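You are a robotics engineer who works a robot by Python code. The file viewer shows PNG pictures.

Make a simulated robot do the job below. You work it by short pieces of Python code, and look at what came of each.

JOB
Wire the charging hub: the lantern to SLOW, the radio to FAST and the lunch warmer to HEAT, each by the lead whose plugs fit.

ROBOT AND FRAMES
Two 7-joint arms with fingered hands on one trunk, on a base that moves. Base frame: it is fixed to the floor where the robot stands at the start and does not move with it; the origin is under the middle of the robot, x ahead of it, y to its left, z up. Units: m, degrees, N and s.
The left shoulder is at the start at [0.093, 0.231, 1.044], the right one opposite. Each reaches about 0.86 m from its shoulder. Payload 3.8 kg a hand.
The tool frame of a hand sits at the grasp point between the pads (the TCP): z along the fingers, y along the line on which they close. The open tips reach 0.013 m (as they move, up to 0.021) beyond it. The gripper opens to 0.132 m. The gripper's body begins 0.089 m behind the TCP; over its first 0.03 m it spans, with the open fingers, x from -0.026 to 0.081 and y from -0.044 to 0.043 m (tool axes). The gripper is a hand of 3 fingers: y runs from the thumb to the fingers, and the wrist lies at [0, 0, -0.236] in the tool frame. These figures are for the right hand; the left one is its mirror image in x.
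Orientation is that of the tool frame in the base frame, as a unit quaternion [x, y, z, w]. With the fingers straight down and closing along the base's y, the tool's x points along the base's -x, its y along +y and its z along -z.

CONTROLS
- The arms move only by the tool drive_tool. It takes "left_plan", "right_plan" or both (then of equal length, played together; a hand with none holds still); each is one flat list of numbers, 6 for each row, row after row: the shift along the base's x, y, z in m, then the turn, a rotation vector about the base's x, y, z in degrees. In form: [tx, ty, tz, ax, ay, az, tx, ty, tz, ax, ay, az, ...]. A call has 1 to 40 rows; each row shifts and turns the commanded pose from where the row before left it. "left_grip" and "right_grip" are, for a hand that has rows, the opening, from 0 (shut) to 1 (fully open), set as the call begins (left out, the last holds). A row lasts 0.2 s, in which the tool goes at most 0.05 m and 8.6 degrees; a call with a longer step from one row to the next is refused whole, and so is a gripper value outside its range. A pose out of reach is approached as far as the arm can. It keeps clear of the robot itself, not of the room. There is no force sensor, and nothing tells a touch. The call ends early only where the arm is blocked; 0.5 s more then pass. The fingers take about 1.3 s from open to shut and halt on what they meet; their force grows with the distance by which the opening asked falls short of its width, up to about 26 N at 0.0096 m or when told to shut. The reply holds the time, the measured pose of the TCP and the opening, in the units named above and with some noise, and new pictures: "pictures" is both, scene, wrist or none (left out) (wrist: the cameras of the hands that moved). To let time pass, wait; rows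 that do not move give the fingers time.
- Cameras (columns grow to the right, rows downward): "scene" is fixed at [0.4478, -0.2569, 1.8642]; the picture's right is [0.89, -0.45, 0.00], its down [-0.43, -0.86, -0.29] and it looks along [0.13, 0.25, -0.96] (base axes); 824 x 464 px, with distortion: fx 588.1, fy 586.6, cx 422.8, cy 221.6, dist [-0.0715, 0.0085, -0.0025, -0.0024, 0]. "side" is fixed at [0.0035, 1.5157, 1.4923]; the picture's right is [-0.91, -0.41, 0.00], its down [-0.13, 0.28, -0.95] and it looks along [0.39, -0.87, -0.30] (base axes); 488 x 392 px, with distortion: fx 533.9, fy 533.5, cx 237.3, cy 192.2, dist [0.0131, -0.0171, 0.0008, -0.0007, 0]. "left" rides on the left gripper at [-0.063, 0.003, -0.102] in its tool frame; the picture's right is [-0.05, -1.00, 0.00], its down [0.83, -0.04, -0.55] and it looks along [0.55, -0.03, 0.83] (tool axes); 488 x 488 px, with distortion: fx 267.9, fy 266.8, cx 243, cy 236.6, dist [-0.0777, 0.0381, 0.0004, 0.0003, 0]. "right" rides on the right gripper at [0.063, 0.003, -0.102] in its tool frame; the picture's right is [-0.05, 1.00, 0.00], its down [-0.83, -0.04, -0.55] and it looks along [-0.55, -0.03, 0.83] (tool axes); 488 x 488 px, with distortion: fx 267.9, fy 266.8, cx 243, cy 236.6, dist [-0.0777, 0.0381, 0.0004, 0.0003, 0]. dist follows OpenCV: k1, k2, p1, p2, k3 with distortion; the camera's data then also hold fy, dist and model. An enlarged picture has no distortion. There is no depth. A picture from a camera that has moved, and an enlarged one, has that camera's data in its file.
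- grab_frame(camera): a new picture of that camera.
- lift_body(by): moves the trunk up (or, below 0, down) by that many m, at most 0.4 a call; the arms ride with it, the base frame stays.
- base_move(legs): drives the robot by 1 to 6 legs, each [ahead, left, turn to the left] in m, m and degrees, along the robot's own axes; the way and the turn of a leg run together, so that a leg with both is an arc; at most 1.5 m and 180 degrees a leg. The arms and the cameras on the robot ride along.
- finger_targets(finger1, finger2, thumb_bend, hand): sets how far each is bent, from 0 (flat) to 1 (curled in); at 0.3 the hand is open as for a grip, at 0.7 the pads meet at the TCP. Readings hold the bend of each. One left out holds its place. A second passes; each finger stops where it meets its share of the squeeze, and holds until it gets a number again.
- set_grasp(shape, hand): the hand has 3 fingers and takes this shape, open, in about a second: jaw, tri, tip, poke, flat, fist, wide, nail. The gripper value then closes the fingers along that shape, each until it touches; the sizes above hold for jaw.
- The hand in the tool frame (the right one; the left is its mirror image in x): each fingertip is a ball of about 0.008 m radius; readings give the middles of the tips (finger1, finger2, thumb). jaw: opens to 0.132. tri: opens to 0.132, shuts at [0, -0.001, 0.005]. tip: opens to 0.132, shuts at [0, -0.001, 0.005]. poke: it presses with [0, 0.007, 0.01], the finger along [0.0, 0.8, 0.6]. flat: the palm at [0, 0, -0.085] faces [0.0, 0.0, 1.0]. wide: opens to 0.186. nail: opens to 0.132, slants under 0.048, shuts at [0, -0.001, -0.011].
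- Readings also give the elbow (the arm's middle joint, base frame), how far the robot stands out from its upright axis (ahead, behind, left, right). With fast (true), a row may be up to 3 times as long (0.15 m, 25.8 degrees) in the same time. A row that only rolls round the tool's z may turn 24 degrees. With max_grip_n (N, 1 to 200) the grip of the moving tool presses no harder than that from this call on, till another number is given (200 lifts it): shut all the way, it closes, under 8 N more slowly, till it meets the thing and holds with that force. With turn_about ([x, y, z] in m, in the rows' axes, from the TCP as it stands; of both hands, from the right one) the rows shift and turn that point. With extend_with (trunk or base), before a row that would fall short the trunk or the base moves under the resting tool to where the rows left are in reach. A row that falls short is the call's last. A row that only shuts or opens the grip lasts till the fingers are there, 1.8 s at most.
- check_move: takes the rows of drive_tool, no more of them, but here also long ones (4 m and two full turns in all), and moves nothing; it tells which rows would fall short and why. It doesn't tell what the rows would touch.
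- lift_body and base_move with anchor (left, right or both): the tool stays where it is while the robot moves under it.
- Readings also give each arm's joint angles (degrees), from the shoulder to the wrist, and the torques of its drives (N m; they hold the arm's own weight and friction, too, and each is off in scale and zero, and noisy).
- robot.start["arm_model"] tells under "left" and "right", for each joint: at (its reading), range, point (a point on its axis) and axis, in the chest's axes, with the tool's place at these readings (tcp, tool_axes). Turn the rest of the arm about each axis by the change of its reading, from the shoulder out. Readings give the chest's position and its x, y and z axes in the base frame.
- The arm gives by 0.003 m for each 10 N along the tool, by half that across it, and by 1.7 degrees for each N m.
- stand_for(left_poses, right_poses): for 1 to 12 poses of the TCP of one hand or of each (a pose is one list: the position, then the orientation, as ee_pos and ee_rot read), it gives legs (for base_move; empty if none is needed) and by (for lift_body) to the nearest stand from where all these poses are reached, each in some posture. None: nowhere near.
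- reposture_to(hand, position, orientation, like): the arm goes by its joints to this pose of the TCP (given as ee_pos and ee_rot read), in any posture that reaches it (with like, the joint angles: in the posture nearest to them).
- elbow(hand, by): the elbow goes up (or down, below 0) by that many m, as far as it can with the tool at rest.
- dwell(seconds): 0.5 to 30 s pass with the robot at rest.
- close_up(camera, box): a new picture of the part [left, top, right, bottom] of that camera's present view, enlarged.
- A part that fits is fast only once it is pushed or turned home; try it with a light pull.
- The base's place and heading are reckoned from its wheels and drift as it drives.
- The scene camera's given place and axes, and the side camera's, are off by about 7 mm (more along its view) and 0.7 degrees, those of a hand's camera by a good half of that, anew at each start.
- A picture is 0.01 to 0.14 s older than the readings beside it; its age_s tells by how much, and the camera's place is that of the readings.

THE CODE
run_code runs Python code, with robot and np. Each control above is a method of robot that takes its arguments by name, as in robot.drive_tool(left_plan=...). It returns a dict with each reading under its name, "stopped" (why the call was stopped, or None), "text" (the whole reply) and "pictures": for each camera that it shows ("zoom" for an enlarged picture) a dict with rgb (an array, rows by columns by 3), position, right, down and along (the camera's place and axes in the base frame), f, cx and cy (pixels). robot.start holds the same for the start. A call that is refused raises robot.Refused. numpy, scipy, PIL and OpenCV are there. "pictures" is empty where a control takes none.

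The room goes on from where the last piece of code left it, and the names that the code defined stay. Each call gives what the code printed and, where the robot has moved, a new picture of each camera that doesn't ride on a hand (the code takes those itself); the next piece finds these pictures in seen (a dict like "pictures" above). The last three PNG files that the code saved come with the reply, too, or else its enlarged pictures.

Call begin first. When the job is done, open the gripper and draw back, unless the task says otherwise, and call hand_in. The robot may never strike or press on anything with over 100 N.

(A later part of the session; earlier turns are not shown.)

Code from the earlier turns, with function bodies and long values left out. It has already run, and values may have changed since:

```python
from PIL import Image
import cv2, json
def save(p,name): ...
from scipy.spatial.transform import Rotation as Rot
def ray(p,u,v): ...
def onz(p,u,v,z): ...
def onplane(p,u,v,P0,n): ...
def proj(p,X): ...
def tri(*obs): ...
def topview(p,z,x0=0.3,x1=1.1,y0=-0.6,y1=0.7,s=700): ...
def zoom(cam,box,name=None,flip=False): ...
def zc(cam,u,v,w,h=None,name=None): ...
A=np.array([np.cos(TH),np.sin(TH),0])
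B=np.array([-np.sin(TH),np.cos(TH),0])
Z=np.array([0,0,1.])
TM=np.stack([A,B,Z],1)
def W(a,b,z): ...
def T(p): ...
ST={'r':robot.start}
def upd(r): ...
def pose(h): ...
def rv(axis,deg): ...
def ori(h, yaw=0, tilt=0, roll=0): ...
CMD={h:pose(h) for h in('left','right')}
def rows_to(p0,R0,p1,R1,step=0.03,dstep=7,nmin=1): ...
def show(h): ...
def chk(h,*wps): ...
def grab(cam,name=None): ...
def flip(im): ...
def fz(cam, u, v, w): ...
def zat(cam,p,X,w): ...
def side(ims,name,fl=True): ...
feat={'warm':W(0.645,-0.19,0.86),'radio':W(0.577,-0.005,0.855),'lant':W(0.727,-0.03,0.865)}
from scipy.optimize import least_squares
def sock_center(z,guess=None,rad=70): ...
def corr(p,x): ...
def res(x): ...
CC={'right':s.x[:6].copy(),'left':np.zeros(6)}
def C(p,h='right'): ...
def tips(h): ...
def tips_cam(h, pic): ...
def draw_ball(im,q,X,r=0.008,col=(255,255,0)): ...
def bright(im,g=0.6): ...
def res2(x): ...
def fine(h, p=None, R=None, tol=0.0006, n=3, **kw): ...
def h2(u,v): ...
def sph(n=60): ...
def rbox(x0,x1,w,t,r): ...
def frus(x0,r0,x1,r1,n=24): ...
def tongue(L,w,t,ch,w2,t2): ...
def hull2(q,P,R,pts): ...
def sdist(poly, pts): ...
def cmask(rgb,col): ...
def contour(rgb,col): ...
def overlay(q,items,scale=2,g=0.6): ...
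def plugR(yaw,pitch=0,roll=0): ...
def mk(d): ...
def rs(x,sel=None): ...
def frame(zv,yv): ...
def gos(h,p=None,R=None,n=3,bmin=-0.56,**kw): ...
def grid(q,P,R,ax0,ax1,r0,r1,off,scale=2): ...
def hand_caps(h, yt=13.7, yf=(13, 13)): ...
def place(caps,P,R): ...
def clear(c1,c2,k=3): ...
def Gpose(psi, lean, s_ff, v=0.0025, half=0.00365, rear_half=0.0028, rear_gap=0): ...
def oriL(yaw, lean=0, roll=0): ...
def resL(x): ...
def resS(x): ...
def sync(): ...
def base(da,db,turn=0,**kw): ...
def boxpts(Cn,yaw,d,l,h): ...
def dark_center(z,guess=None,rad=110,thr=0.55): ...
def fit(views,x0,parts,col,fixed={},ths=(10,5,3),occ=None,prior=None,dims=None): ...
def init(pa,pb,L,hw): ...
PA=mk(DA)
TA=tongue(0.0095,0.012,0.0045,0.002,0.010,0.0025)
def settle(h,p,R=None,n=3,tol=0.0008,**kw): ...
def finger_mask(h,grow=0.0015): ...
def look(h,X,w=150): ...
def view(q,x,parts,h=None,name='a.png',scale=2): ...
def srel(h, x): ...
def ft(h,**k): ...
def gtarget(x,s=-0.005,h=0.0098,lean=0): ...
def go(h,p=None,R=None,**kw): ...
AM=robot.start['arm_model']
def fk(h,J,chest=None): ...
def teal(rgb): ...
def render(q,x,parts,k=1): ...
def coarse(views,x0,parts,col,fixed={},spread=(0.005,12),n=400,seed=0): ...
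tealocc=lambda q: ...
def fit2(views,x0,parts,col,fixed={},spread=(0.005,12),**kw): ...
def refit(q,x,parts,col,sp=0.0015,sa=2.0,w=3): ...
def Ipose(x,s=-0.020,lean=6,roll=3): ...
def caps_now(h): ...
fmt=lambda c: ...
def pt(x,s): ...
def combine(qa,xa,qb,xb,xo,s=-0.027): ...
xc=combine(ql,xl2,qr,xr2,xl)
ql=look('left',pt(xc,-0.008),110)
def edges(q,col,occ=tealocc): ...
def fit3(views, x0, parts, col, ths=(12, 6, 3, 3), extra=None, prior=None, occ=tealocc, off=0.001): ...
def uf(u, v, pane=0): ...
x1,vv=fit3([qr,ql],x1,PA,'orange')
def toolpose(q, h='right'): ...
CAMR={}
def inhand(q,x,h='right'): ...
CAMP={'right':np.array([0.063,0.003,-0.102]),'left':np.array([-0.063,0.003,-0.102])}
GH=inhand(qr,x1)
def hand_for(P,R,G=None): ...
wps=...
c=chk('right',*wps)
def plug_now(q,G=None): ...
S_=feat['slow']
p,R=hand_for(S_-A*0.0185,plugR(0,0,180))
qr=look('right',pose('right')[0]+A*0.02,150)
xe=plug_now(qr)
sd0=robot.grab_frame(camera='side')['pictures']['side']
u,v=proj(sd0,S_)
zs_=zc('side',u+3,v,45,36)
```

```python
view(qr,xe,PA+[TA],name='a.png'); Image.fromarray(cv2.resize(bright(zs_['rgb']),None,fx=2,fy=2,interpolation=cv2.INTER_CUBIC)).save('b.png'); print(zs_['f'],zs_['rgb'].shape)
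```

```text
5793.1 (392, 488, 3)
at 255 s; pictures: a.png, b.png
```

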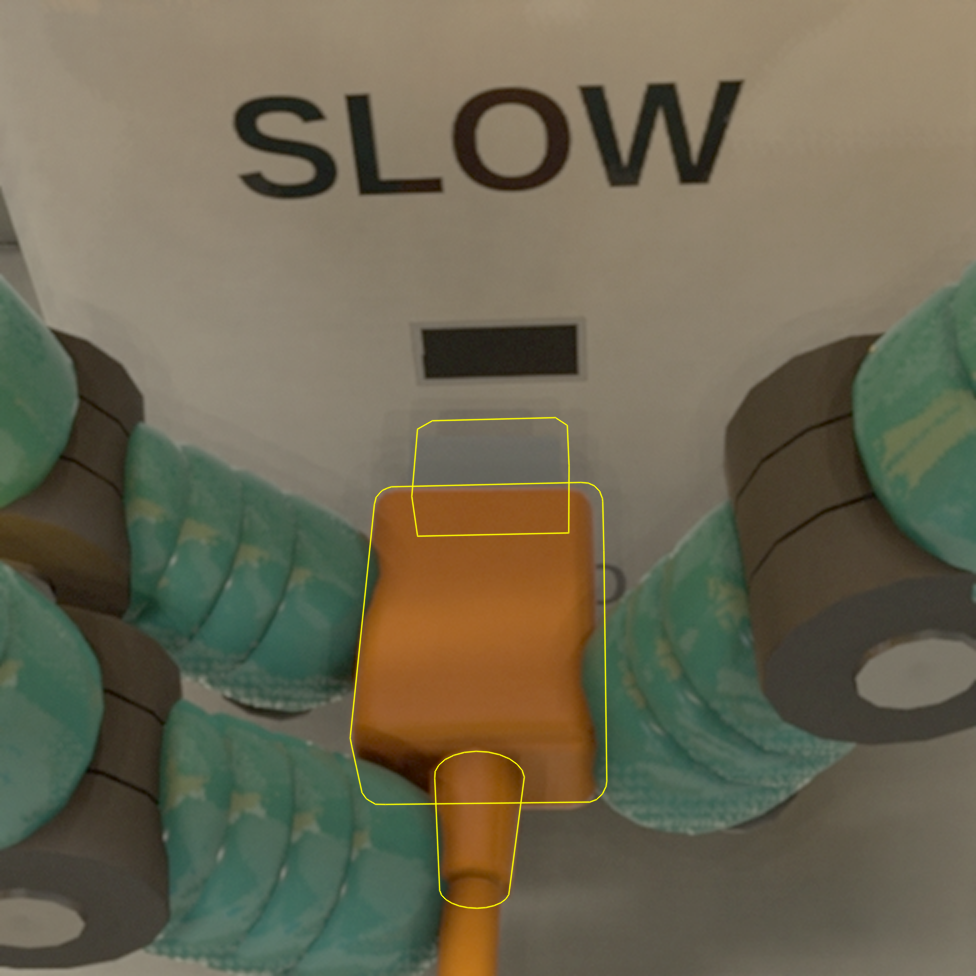

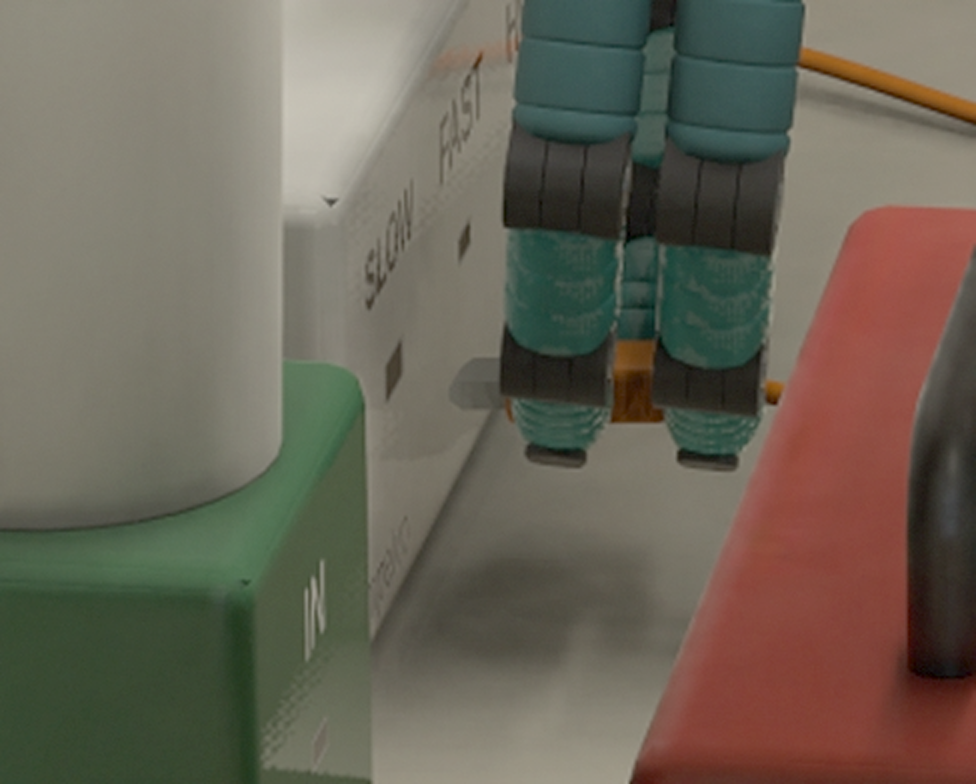

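```python
DA=[0.025,0.017,0.0085,0.009,0.003,0.0023]; PA=mk(DA)
def shiftcam(q,X,uv): 
    d=np.array(uv)-proj(q,X); return dict(q,cx=q['cx']+d[0],cy=q['cy']+d[1])
c,m=dark_center(qr,guess=uf(500,351),rad=60); Sx=onplane(qr,*c,S_,A); print('socket',T(Sx),c,uf(500,351))
qsd=shiftcam(zs_,Sx,h2(394,370))
def fit_side(qr,qsd,tipuv,x0,parts,col,L,sa=2.0,occ=tealocc):
    x0=np.array(x0)
    pr=lambda y: np.r_[(proj(qsd,pt(y,L))-np.array(tipuv))/1.0,(y[3:6]-x0[3:6])/sa]
    return fit3([qr],x0,parts,col,prior=pr,occ=occ)[0]
x2=fit_side(qr,qsd,h2(453,384),xe,PA,'orange',0.0095); print('tip - socket',T(pt(x2,0.0095)-Sx)*1000)
view(qr,x2,PA+[TA],name='a.png'); Image.fromarray(overlay(qsd,[(W(*x2[:3]),plugR(*x2[3:]),PA+[TA])])).save('b.png')
```

```text
socket [ 0.7419 -0.1911  0.8616] [237.2923 311.5946] [237.25 311.75]
fit [  0.723   -0.1902   0.8605   1.1485  -0.16   181.0751] n [326] rms 0.86 aux [-0.3] sd [0.26 0.12 0.26 0.31 0.76 1.08]
tip - socket [-9.345   1.066  -1.1735]
at 255 s; pictures: a.png, b.png
```

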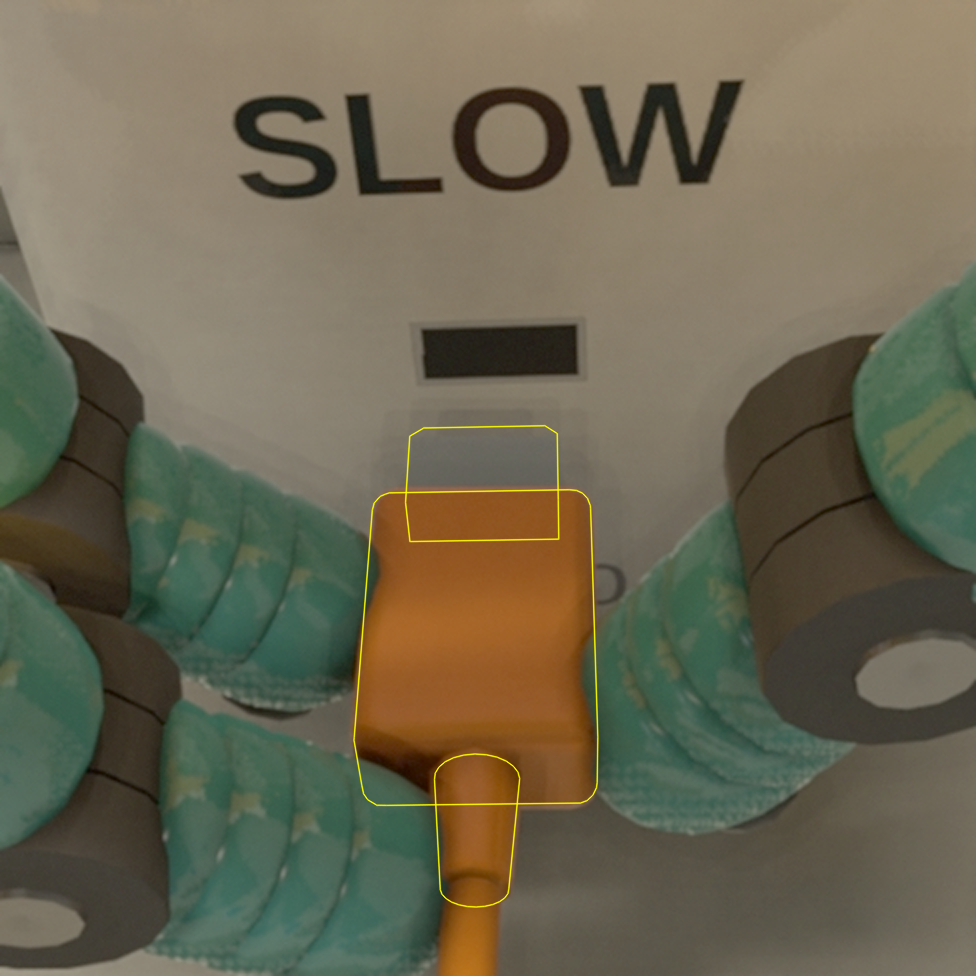

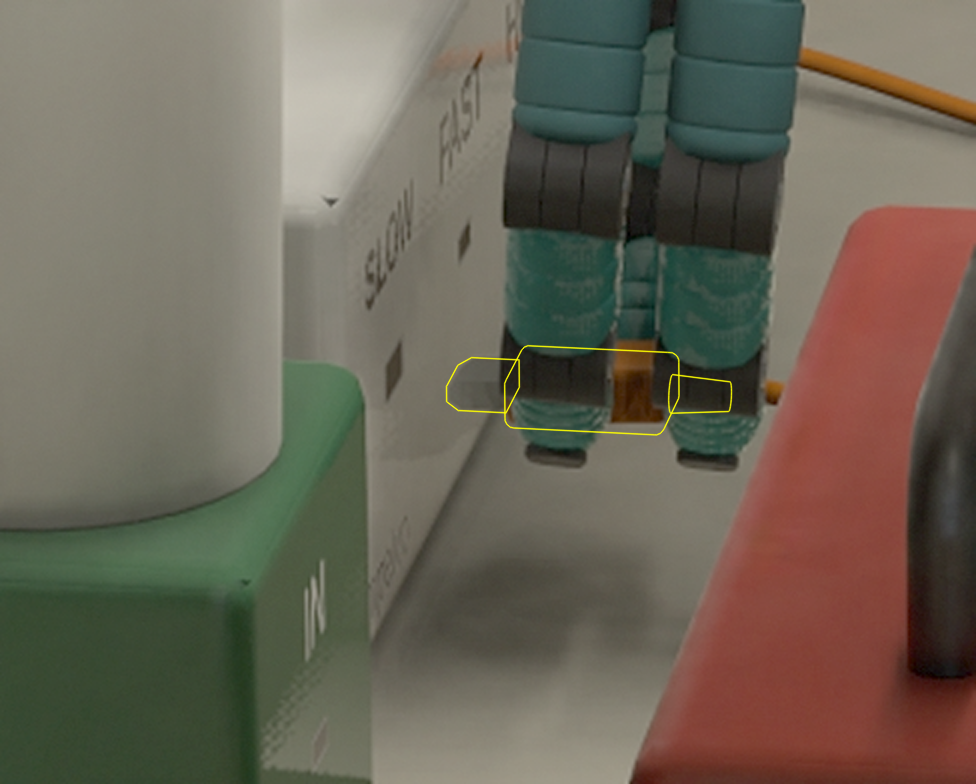

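```python
xe2=x2.copy(); xe2[4]=-3.0
x0_=xe2.copy()
pr=lambda y: np.r_[(proj(qsd,pt(y,0.0095))-np.array(h2(455,384)))/1.0,(proj(qsd,pt(y,-0.021))[1]-h2(0,381)[1])/0.7,(y[3:6]-x0_[3:6])/2.0]
x2=fit3([qr],xe2,PA,'orange',prior=pr)[0]; print('tip - socket',T(pt(x2,0.0095)-Sx)*1000)
GH=inhand(qr,x2); print(GH[0])
def move_plug(x,Pt,Rt,s=0.0,h='right',**kw):
    # move so that the plug's point at s comes to Pt with orientation Rt, by a relative move
    Q=Rt@plugR(*x[3:6]).T; Pn=pt(x,s); p0,R0=CMD[h]; pm=toolpose(LASTQ[0],h)[0]
    d=(Pt+Q@(pm-Pn))-pm
    return go(h,p0+d,Q@R0,**kw)
LASTQ=[qr]
r=move_plug(x2,Sx-A*0.003,plugR(0,0,180),0.0095,step=0.003,dstep=1.5)
def insp(S,parts,w=110,sidebox=(3,0,45,36),guess=None):
    upd(robot.dwell(seconds=0.5))
    q=look('right',S*0.5+pose('right')[0]*0.5,w); LASTQ[0]=q; x=plug_now(q)
    u,v=proj(sd0,S); z=zc('side',u+sidebox[0],v+sidebox[1],sidebox[2],sidebox[3])
    im=view(q,x,parts,name=None)
    Image.fromarray(np.hstack([im,cv2.resize(bright(z['rgb']),None,fx=2,fy=2,interpolation=cv2.INTER_CUBIC)[:784].tolist()+[[[0,0,0]]*976]*192]).astype('uint8')).save('a.png')
    return q,z,x
q,z,x=insp(S_,PA+[TA]); c,m=dark_center(q,guess=proj(q,Sx),rad=70); print(x,T(onplane(q,*c,S_,A)))
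```

```text
fit [  0.7222  -0.19     0.8612   1.9747  -2.6565 182.8346] n [304] rms 0.80 aux [-0.4] sd [0.16 0.12 0.19 0.29 0.53 1.02]
tip - socket [-10.2349   1.4103  -0.8753]
[-0.0208 -0.0017  0.0073]
right T [ 0.7081 -0.1895  0.8648] err mm [-1.2 -0.2  0.2] rot err [-0. -0.  0.] open 0.0127 J [102.0, 34.3, -60.3, 73.2, 74.0, -92.1, -49.5] elbow [ 0.445 -0.372  1.065] stopped None
[  0.7305  -0.1884   0.8616   0.0563   0.0623 180.3481] [ 0.7419 -0.1897  0.8627]
at 257 s; pictures: scene, side, a.png
```

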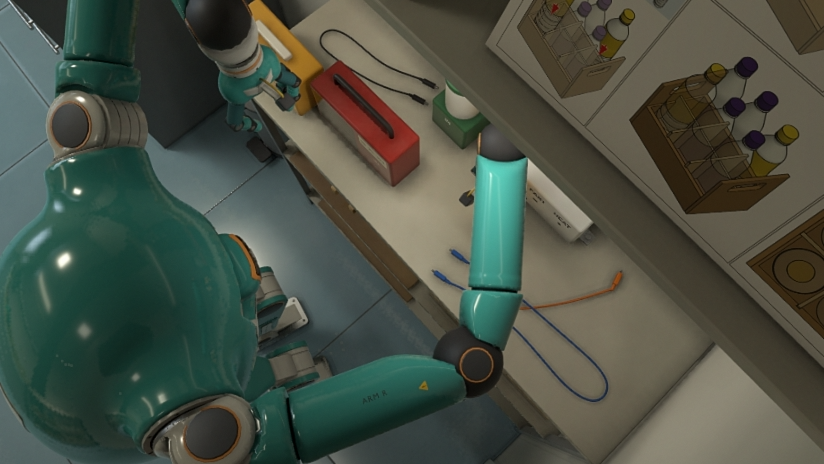

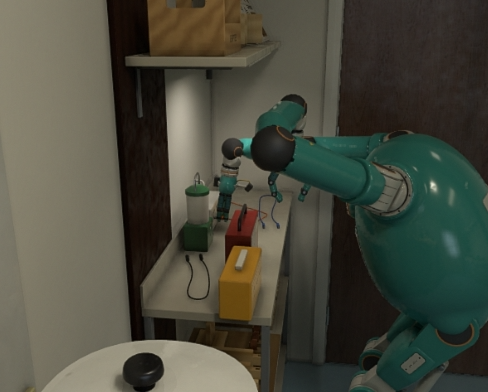

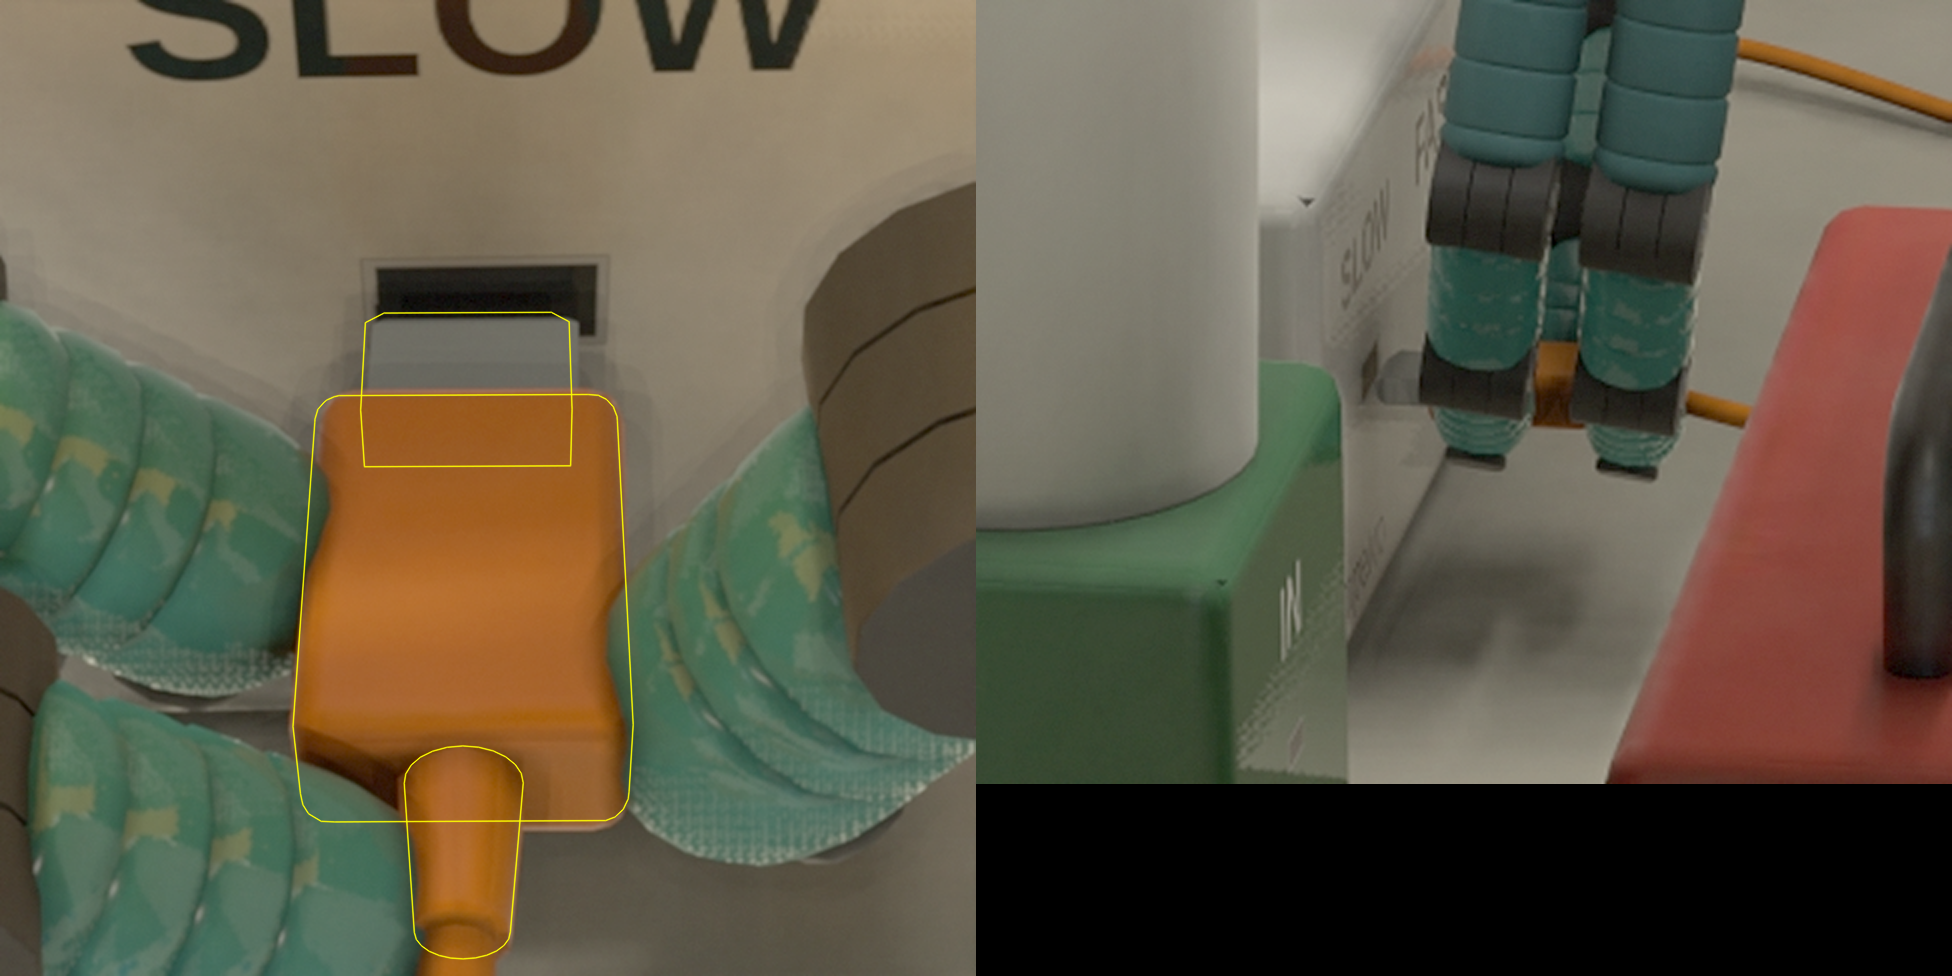

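```python
def nudge(da=0,db=0,dz=0,h='right',step=0.002,**kw):
    r=go(h,CMD[h][0]+W(da,db,dz)/1000,step=step,quiet=True,**kw); return r
nudge(0.5,-0.9,1.1)
q,z,x=insp(S_,PA+[TA]); print(x); im1=np.array(Image.open('a.png'))
nudge(3,0,0)
q,z,x=insp(S_,PA+[TA]); print(x); im2=np.array(Image.open('a.png'))
Image.fromarray(np.vstack([im1[150:600],im2[150:600]])).save('a.png')
```

```text
[  0.7307  -0.1904   0.8612  -0.0745   0.0654 180.2135]
[  0.7326  -0.1903   0.8613  -0.0225  -0.046  180.2094]
at 259 s; pictures: scene, side, a.png
```

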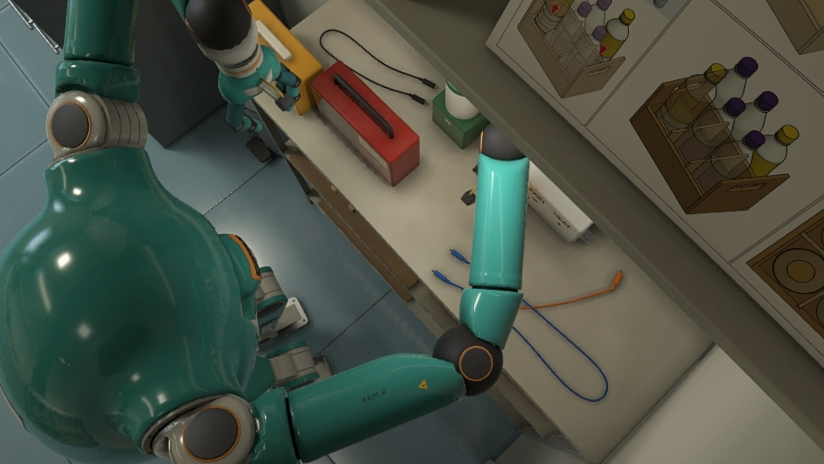

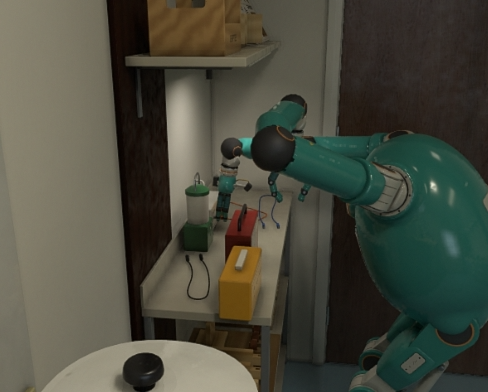

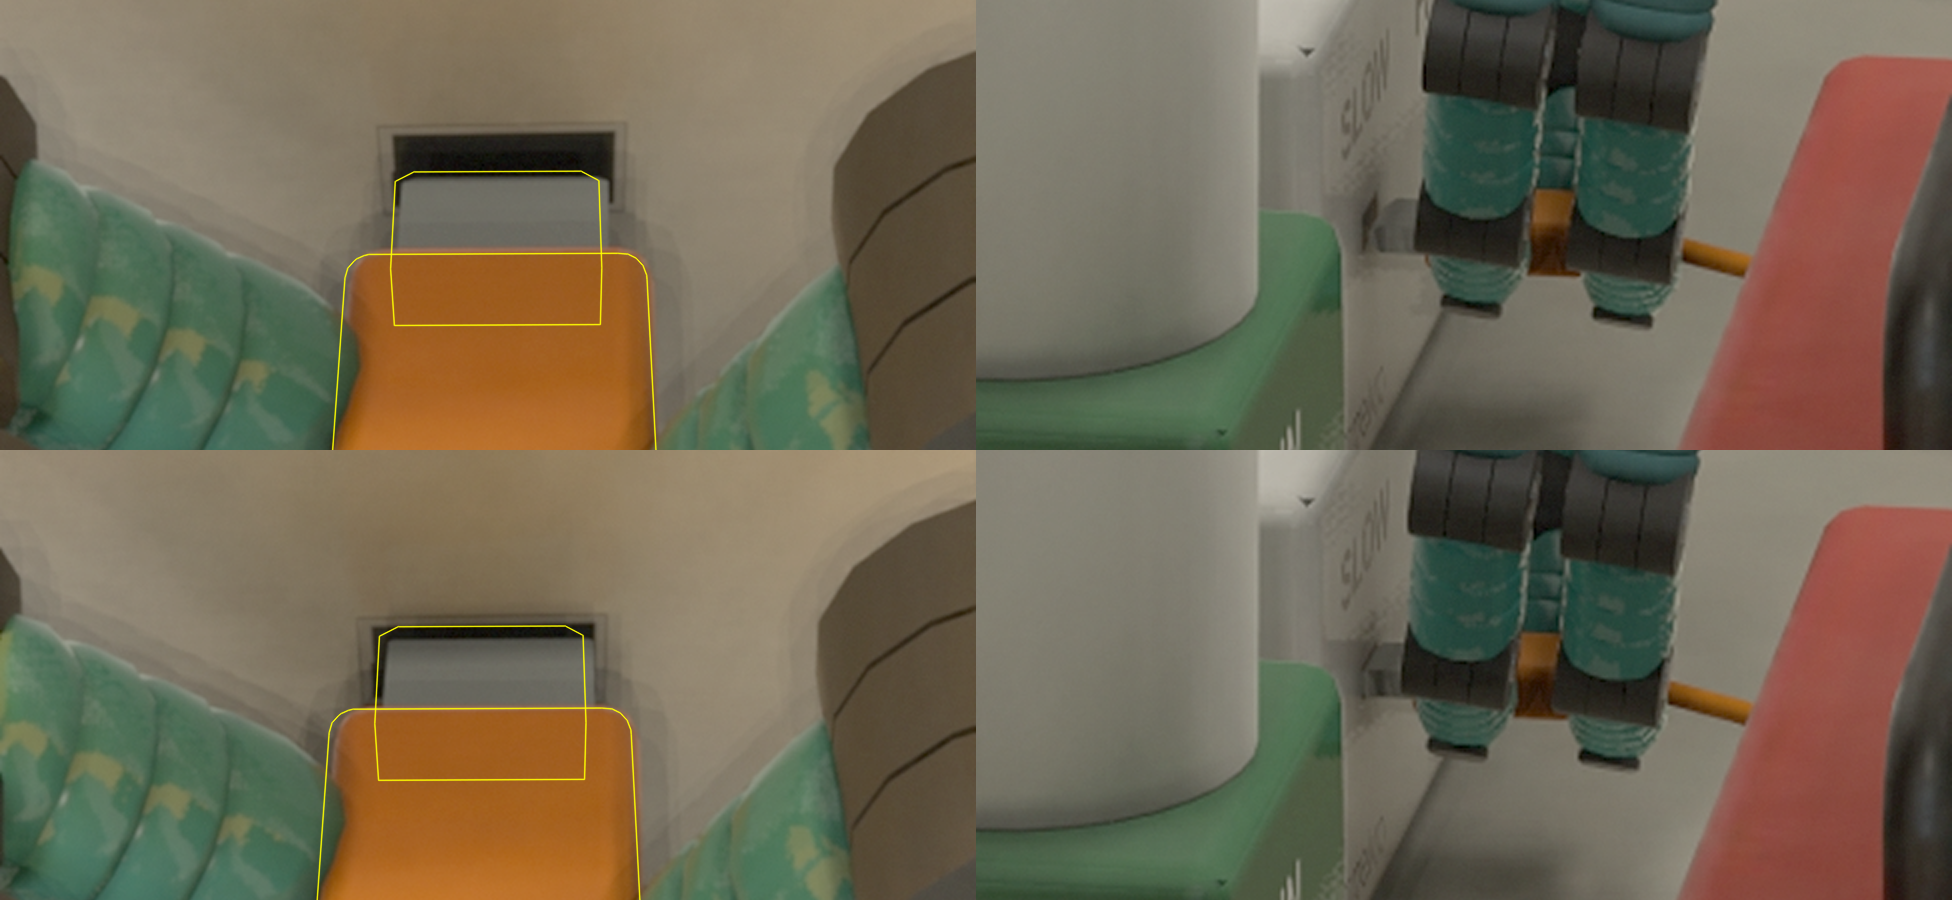

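```python
ims=[]
for d in [(3,0.2,0),(3,0,0),(2.5,0,0)]:
    r=nudge(*d); q,z,x=insp(S_,PA+[TA]); print(x,r['right_joint torques'],r['right_fingertips']); ims.append(np.array(Image.open('a.png'))[170:490])
Image.fromarray(np.vstack(ims)).save('a.png')
```

```text
[  0.734   -0.1891   0.8614  -0.0016  -0.0898 180.2243] [19.7, 4.31, 6.43, 1.35, -0.88, 0.64, -0.07] [[0.0123, 0.0094, 0.0036], [-0.0117, 0.0139, 0.0052], [0.0, -0.0139, 0.0022]]
[  0.7351  -0.19     0.8624   0.062   -0.2167 180.2686] [20.35, 5.77, 7.04, 0.78, -1.41, 1.1, -0.12] [[0.0117, 0.0098, 0.0046], [-0.0117, 0.0139, 0.0052], [0.0, -0.0139, 0.0022]]
[  0.7371  -0.1901   0.8618   0.2157  -0.1626 179.9257] [21.43, 5.58, 6.72, 0.67, -1.99, 1.66, -0.16] [[0.0117, 0.0098, 0.0046], [-0.0117, 0.0139, 0.0052], [0.0, -0.0139, 0.0022]]
at 262 s; pictures: scene, side, a.png
```

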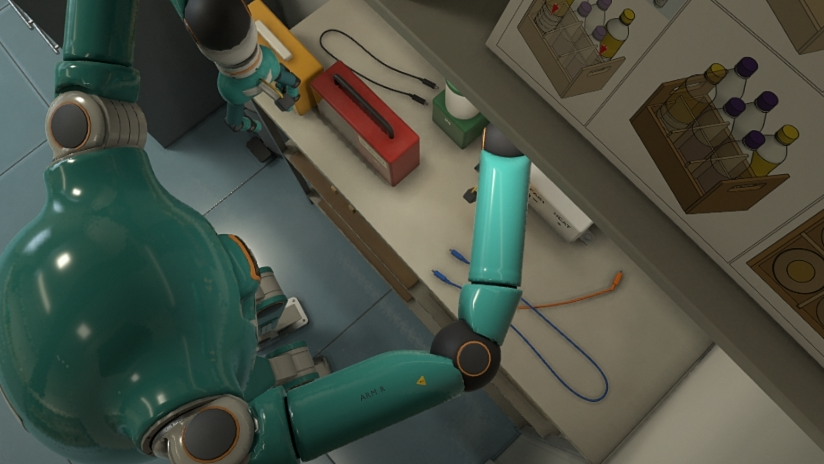

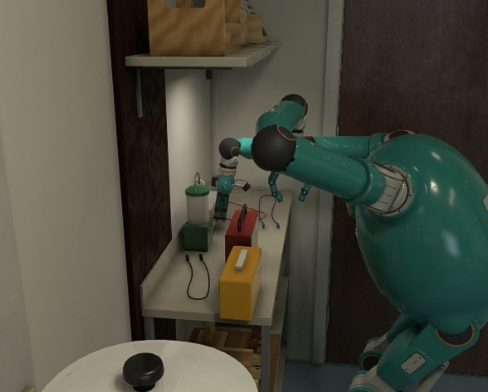

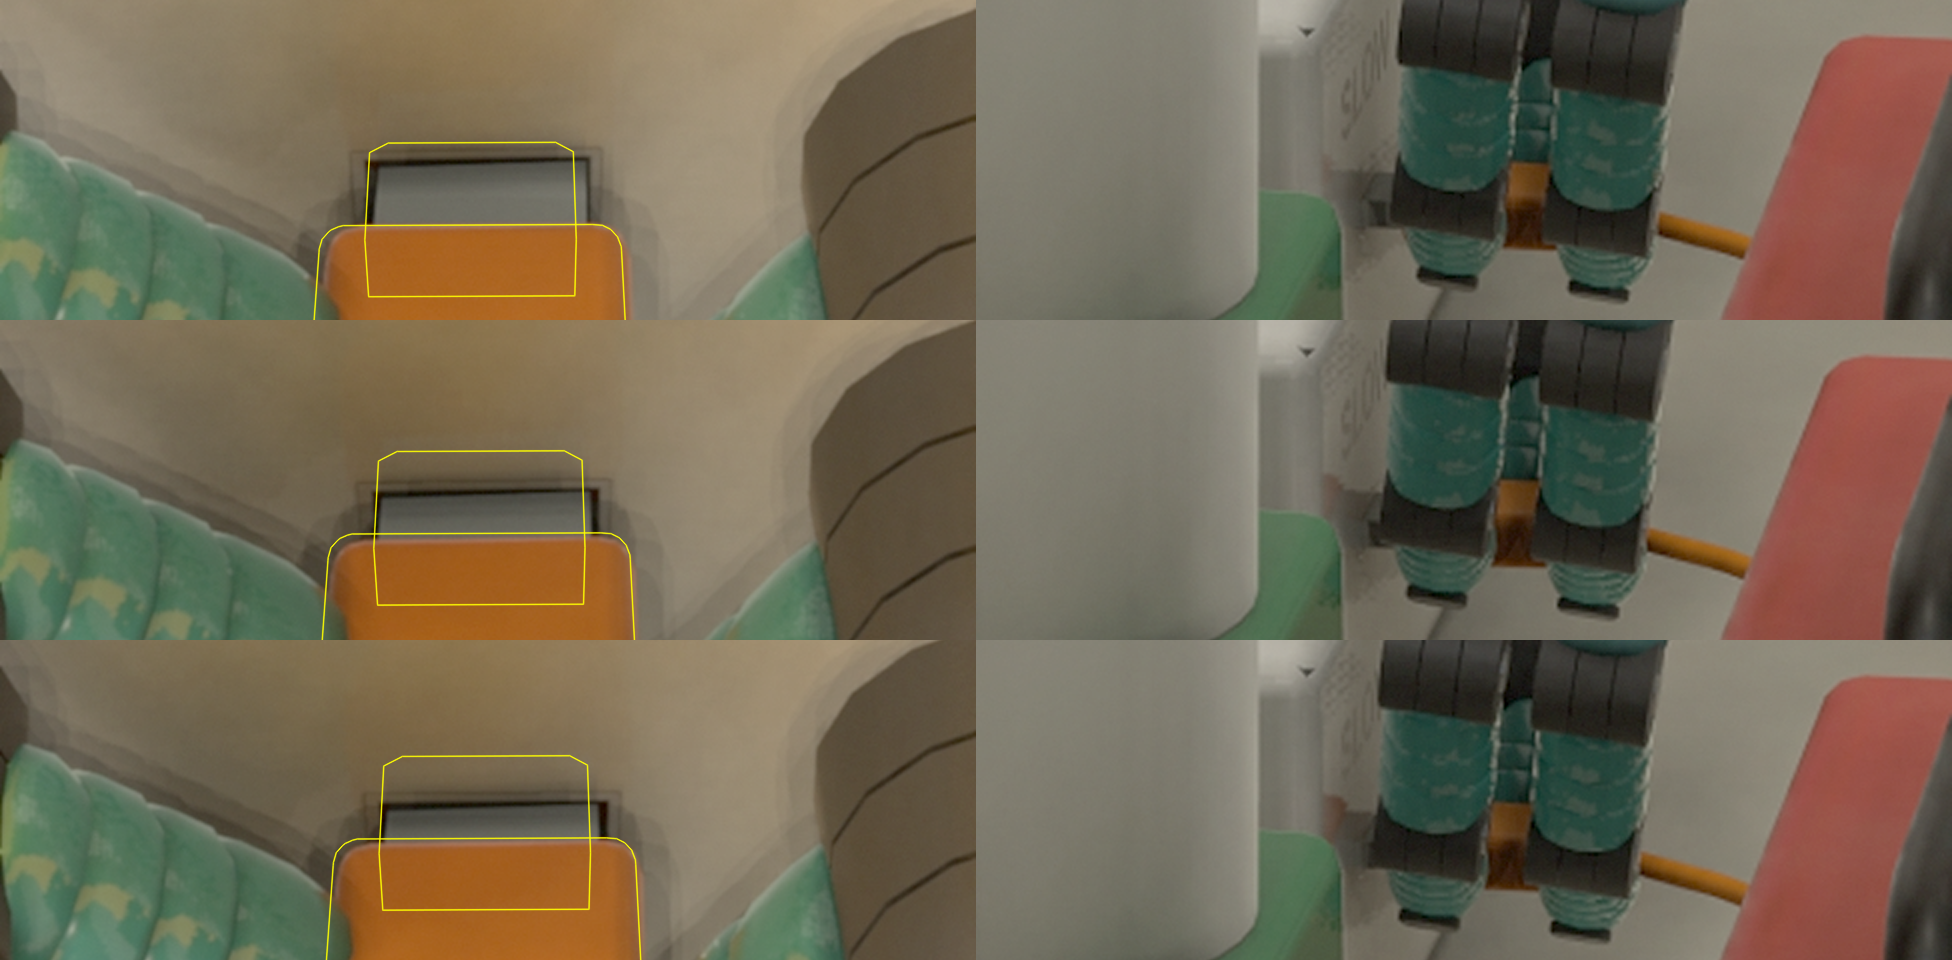

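```python
def axes(h):
    m=AM[h]; r=ST['r']; J=r[h+'_joint angles']; cp=np.array(r['chest position']); cR=np.array(r['chest axes']).T
    Rm=np.eye(3); t=np.zeros(3); o=[]
    for i in range(7):
        p=Rm@np.array(m['point'][i])+t; a=Rm@np.array(m['axis'][i]); o.append((cp+cR@p,cR@a))
        Q=rv(a,J[i]-m['at'][i]); Rm=Q@Rm; t=Q@(t-p)+p
    return o
def force(h='right'):
    p,R=pose(h); ax=axes(h); tq=np.array(ST['r'][h+'_joint torques'])
    M=np.array([[a@np.cross(p-o,d) for d in (A,B)] for o,a in ax[4:6]])
    return np.linalg.solve(M,tq[4:6]).round(1)   # force exerted along A, B
print(force(), T(CMD['right'][0]-toolpose(q)[0])*1000)
```

```text
[11.1 -1.6] [ 5.8376 -0.4867 -0.4637]
at 262 s; pictures: none, as the robot has not moved
```

```python
ims=[]
for d in [(2,-0.2,0),(2,0,0),(2,0,0)]:
    r=nudge(*d,max_grip_n=20); q,z,x=insp(S_,PA+[TA]); F=force(); print(x,F,r['right_fingertips']); ims.append(np.array(Image.open('a.png'))[170:490])
    if F[0]>24: break
Image.fromarray(np.vstack(ims)).save('a.png')
```

```text
[  0.7413  -0.1895   0.8606   0.3491  -0.0713 179.938 ] [ 9.  -1.8] [[0.0117, 0.0098, 0.0046], [-0.0117, 0.0139, 0.0052], [0.0, -0.0139, 0.0022]]
[  0.7404  -0.1901   0.8613   0.3525  -0.1398 179.8589] [10.2 -1.1] [[0.0117, 0.0098, 0.0046], [-0.0117, 0.0139, 0.0052], [0.0, -0.0139, 0.0022]]
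[  0.7429  -0.1891   0.862    0.3183  -0.2725 179.8406] [13.7 -0.3] [[0.0121, 0.0098, 0.0038], [-0.0117, 0.0139, 0.0052], [0.0, -0.0139, 0.0022]]
at 266 s; pictures: scene, side, a.png
```

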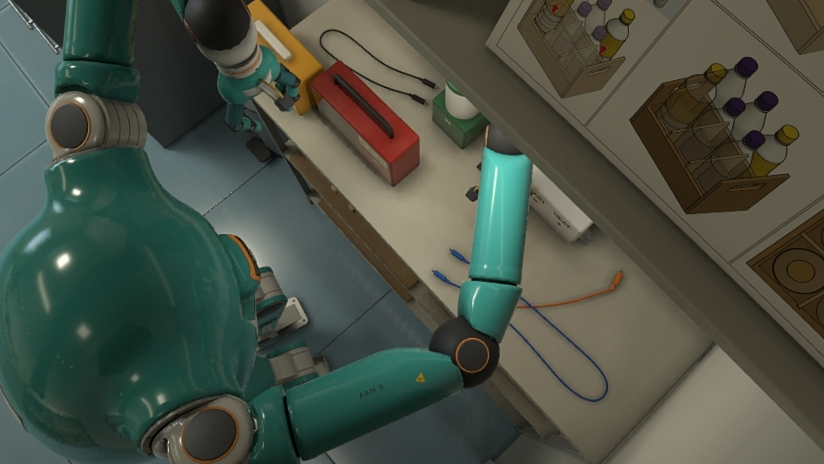

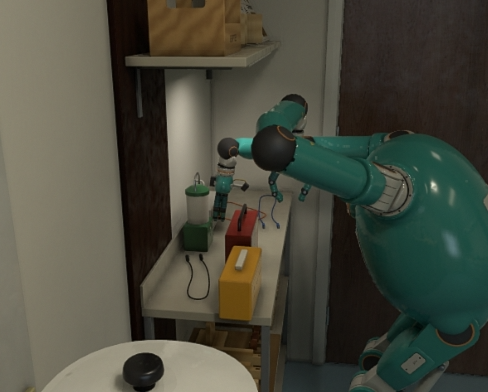

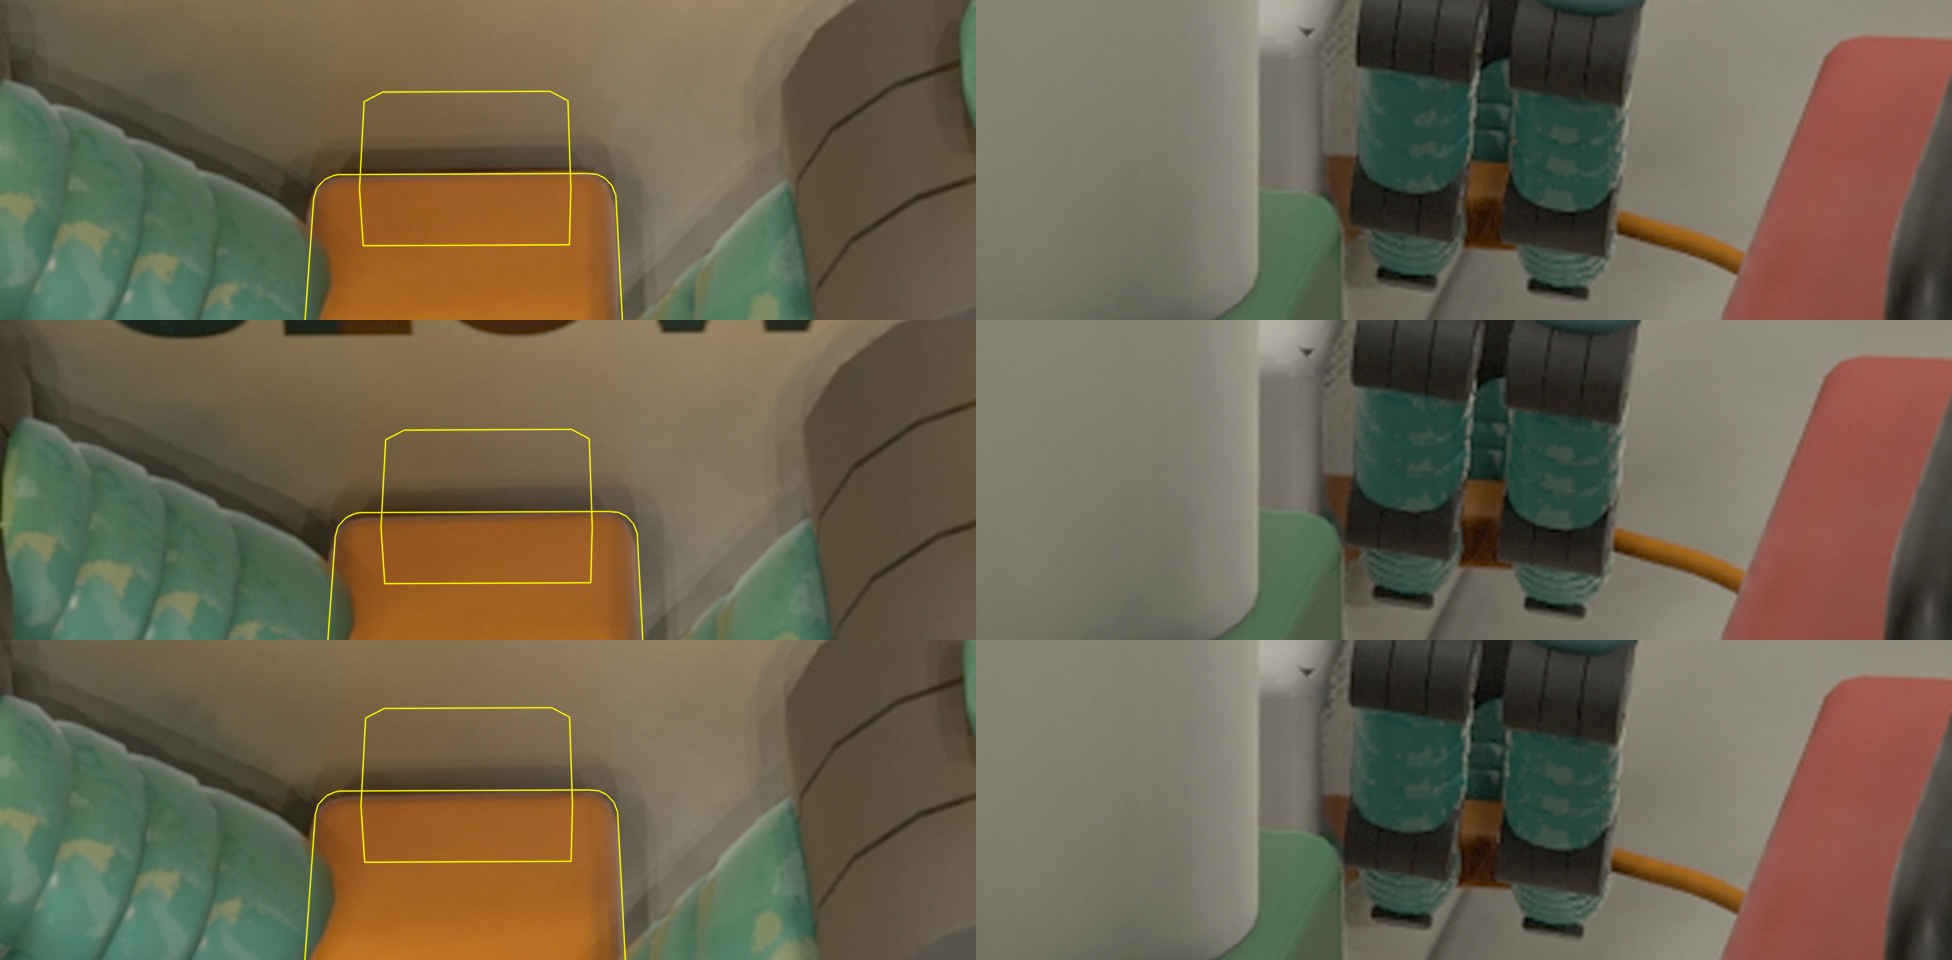

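```python
ims=[]
for d in [(-3,0,0),(-3,0,0),(-2,0,0),(-1.5,0,0)]:
    r=nudge(*d); upd(robot.dwell(seconds=0.5)); F=force(); print(d,F,T(CMD['right'][0]),T(pose('right')[0]))
    if F[0]<-2: break
q,z,x=insp(S_,PA+[TA]); ims.append(np.array(Image.open('a.png'))[170:650])
r=go('right',grip=0.25,nmin=3,quiet=True)
q,z,x=insp(S_,PA+[TA]); ims.append(np.array(Image.open('a.png'))[170:650])
Image.fromarray(np.vstack(ims)).save('a.png')
```

```text
(-3, 0, 0) [ 9.7 -0.1] [ 0.7243 -0.1903  0.8657] [ 0.7212 -0.1907  0.866 ]
(-3, 0, 0) [ 5.7 -0.4] [ 0.7213 -0.1903  0.8657] [ 0.721  -0.1907  0.866 ]
(-2, 0, 0) [-0.8 -2.6] [ 0.7193 -0.1903  0.8657] [ 0.7206 -0.1909  0.8667]
(-1.5, 0, 0) [-4.4 -1.2] [ 0.7178 -0.1903  0.8657] [ 0.7194 -0.1909  0.8665]
at 272 s; pictures: scene, side, a.png
```

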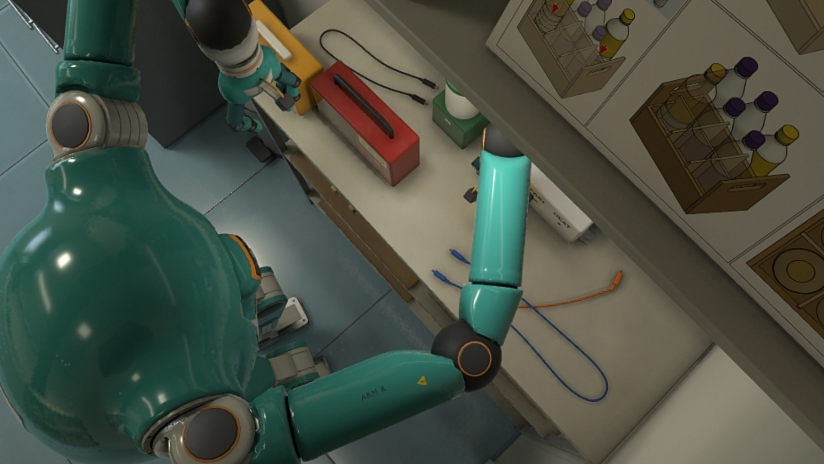

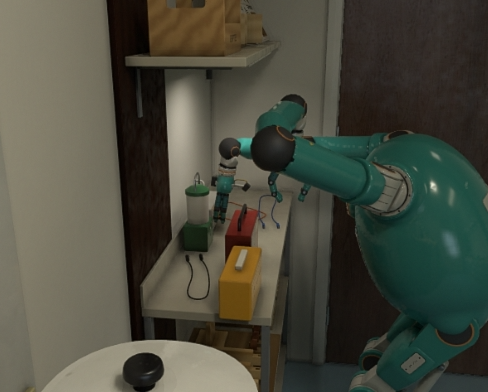

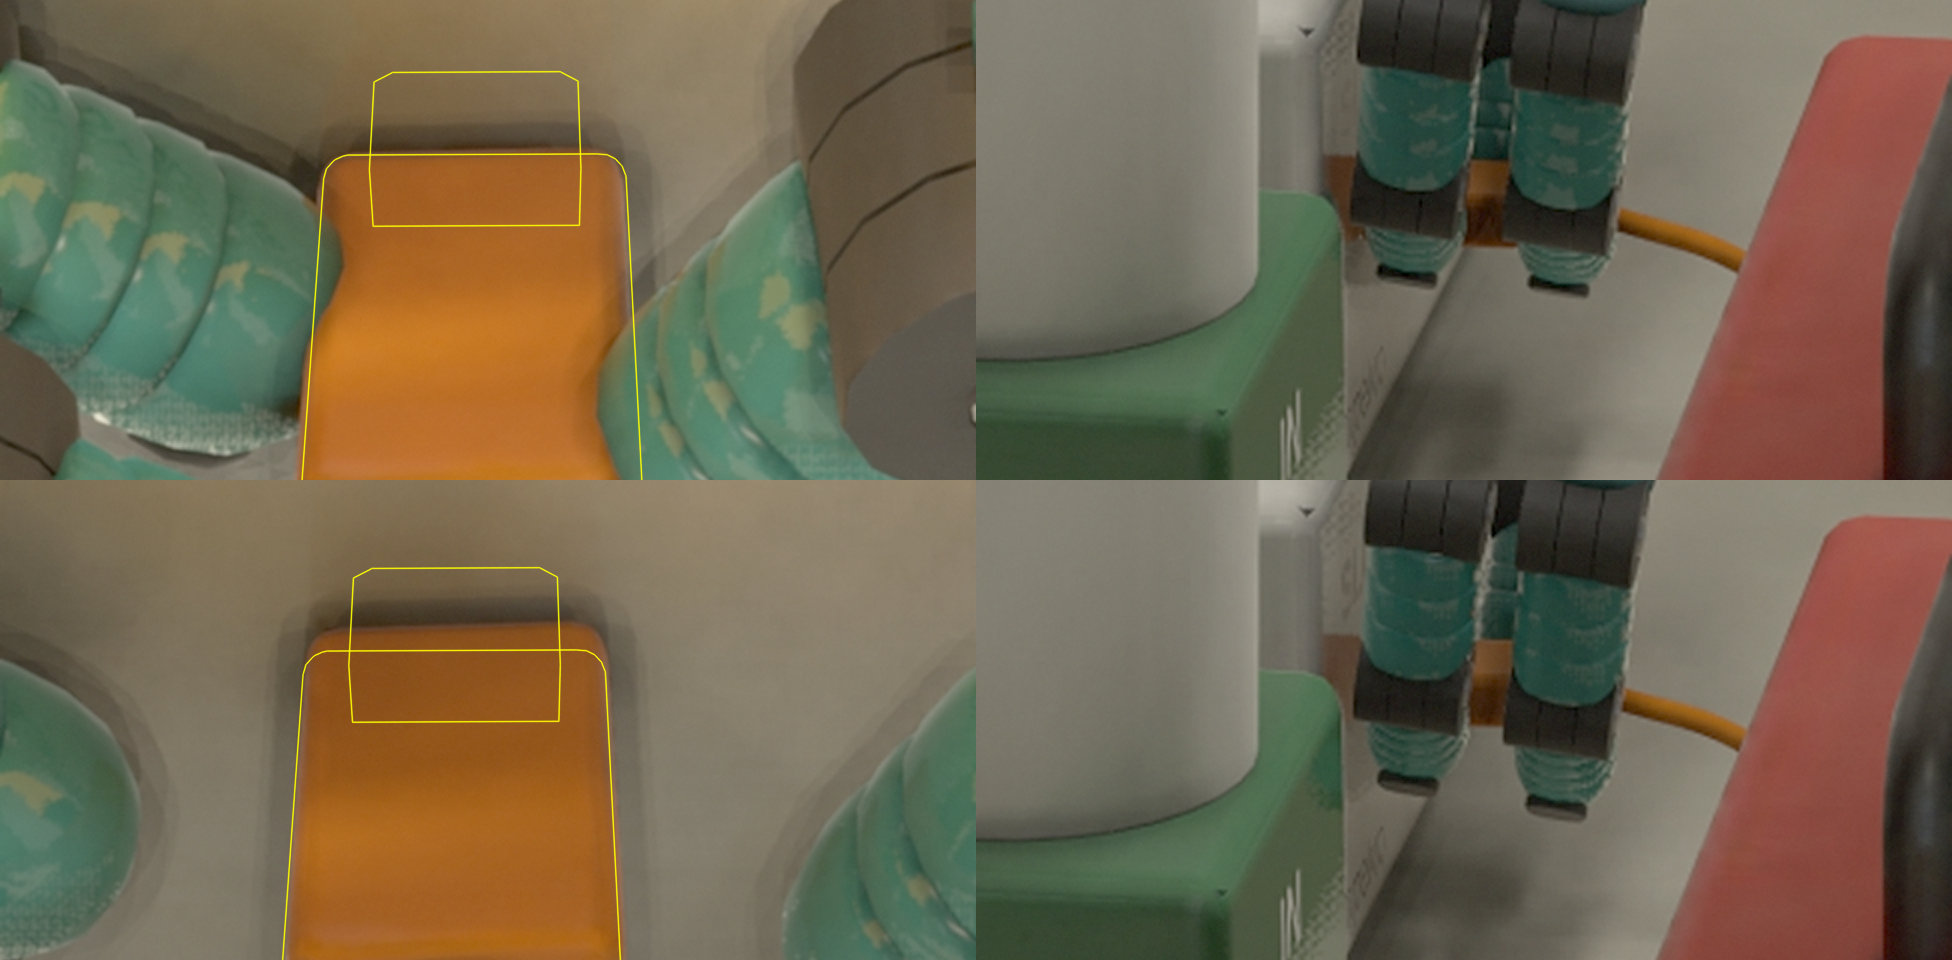

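```python
r=go('right',CMD['right'][0]+Z*0.04-A*0.008,step=0.01)
r=go('right',W(0.68,-0.30,0.94),ori('right',10,5),grip=0.5)
r=go('right',W(0.70,-0.42,0.92),ori('right',15,0))
upd(robot.dwell(seconds=0.5))
pr_=grab('right'); q=look('right',W(0.75,-0.45,0.826),120)
Image.fromarray(np.hstack([cv2.resize(flip(bright(pr_['rgb'])),None,fx=2,fy=2),view(q,None,None,name=None)])).save('a.png')
zoom('scene',[400,130,660,420],'b.png');
```

```text
right T [ 0.7096 -0.1912  0.9044] err mm [-0.2 -0.9 -1.3] rot err [-0.4 -0.1  0. ] open 0.0343 J [105.3, 34.7, -58.2, 72.6, 75.6, -96.0, -50.1] elbow [ 0.443 -0.372  1.081] stopped None
right T [ 0.6811 -0.3023  0.9418] err mm [ 1.1 -2.3  1.8] rot err [-0.2  0.1  0.3] open 0.0652 J [103.7, 49.3, -55.5, 76.4, 83.1, -100.1, -66.8] elbow [ 0.405 -0.441  1.103] stopped None
right T [ 0.7008 -0.4223  0.9216] err mm [ 0.8 -2.3  1.6] rot err [-0.1  0.1  0.1] open 0.0653 J [104.3, 49.4, -57.2, 52.1, 80.8, -100.7, -95.6] elbow [ 0.409 -0.44   1.11 ] stopped None
at 277 s; pictures: scene, side, a.png, b.png
```

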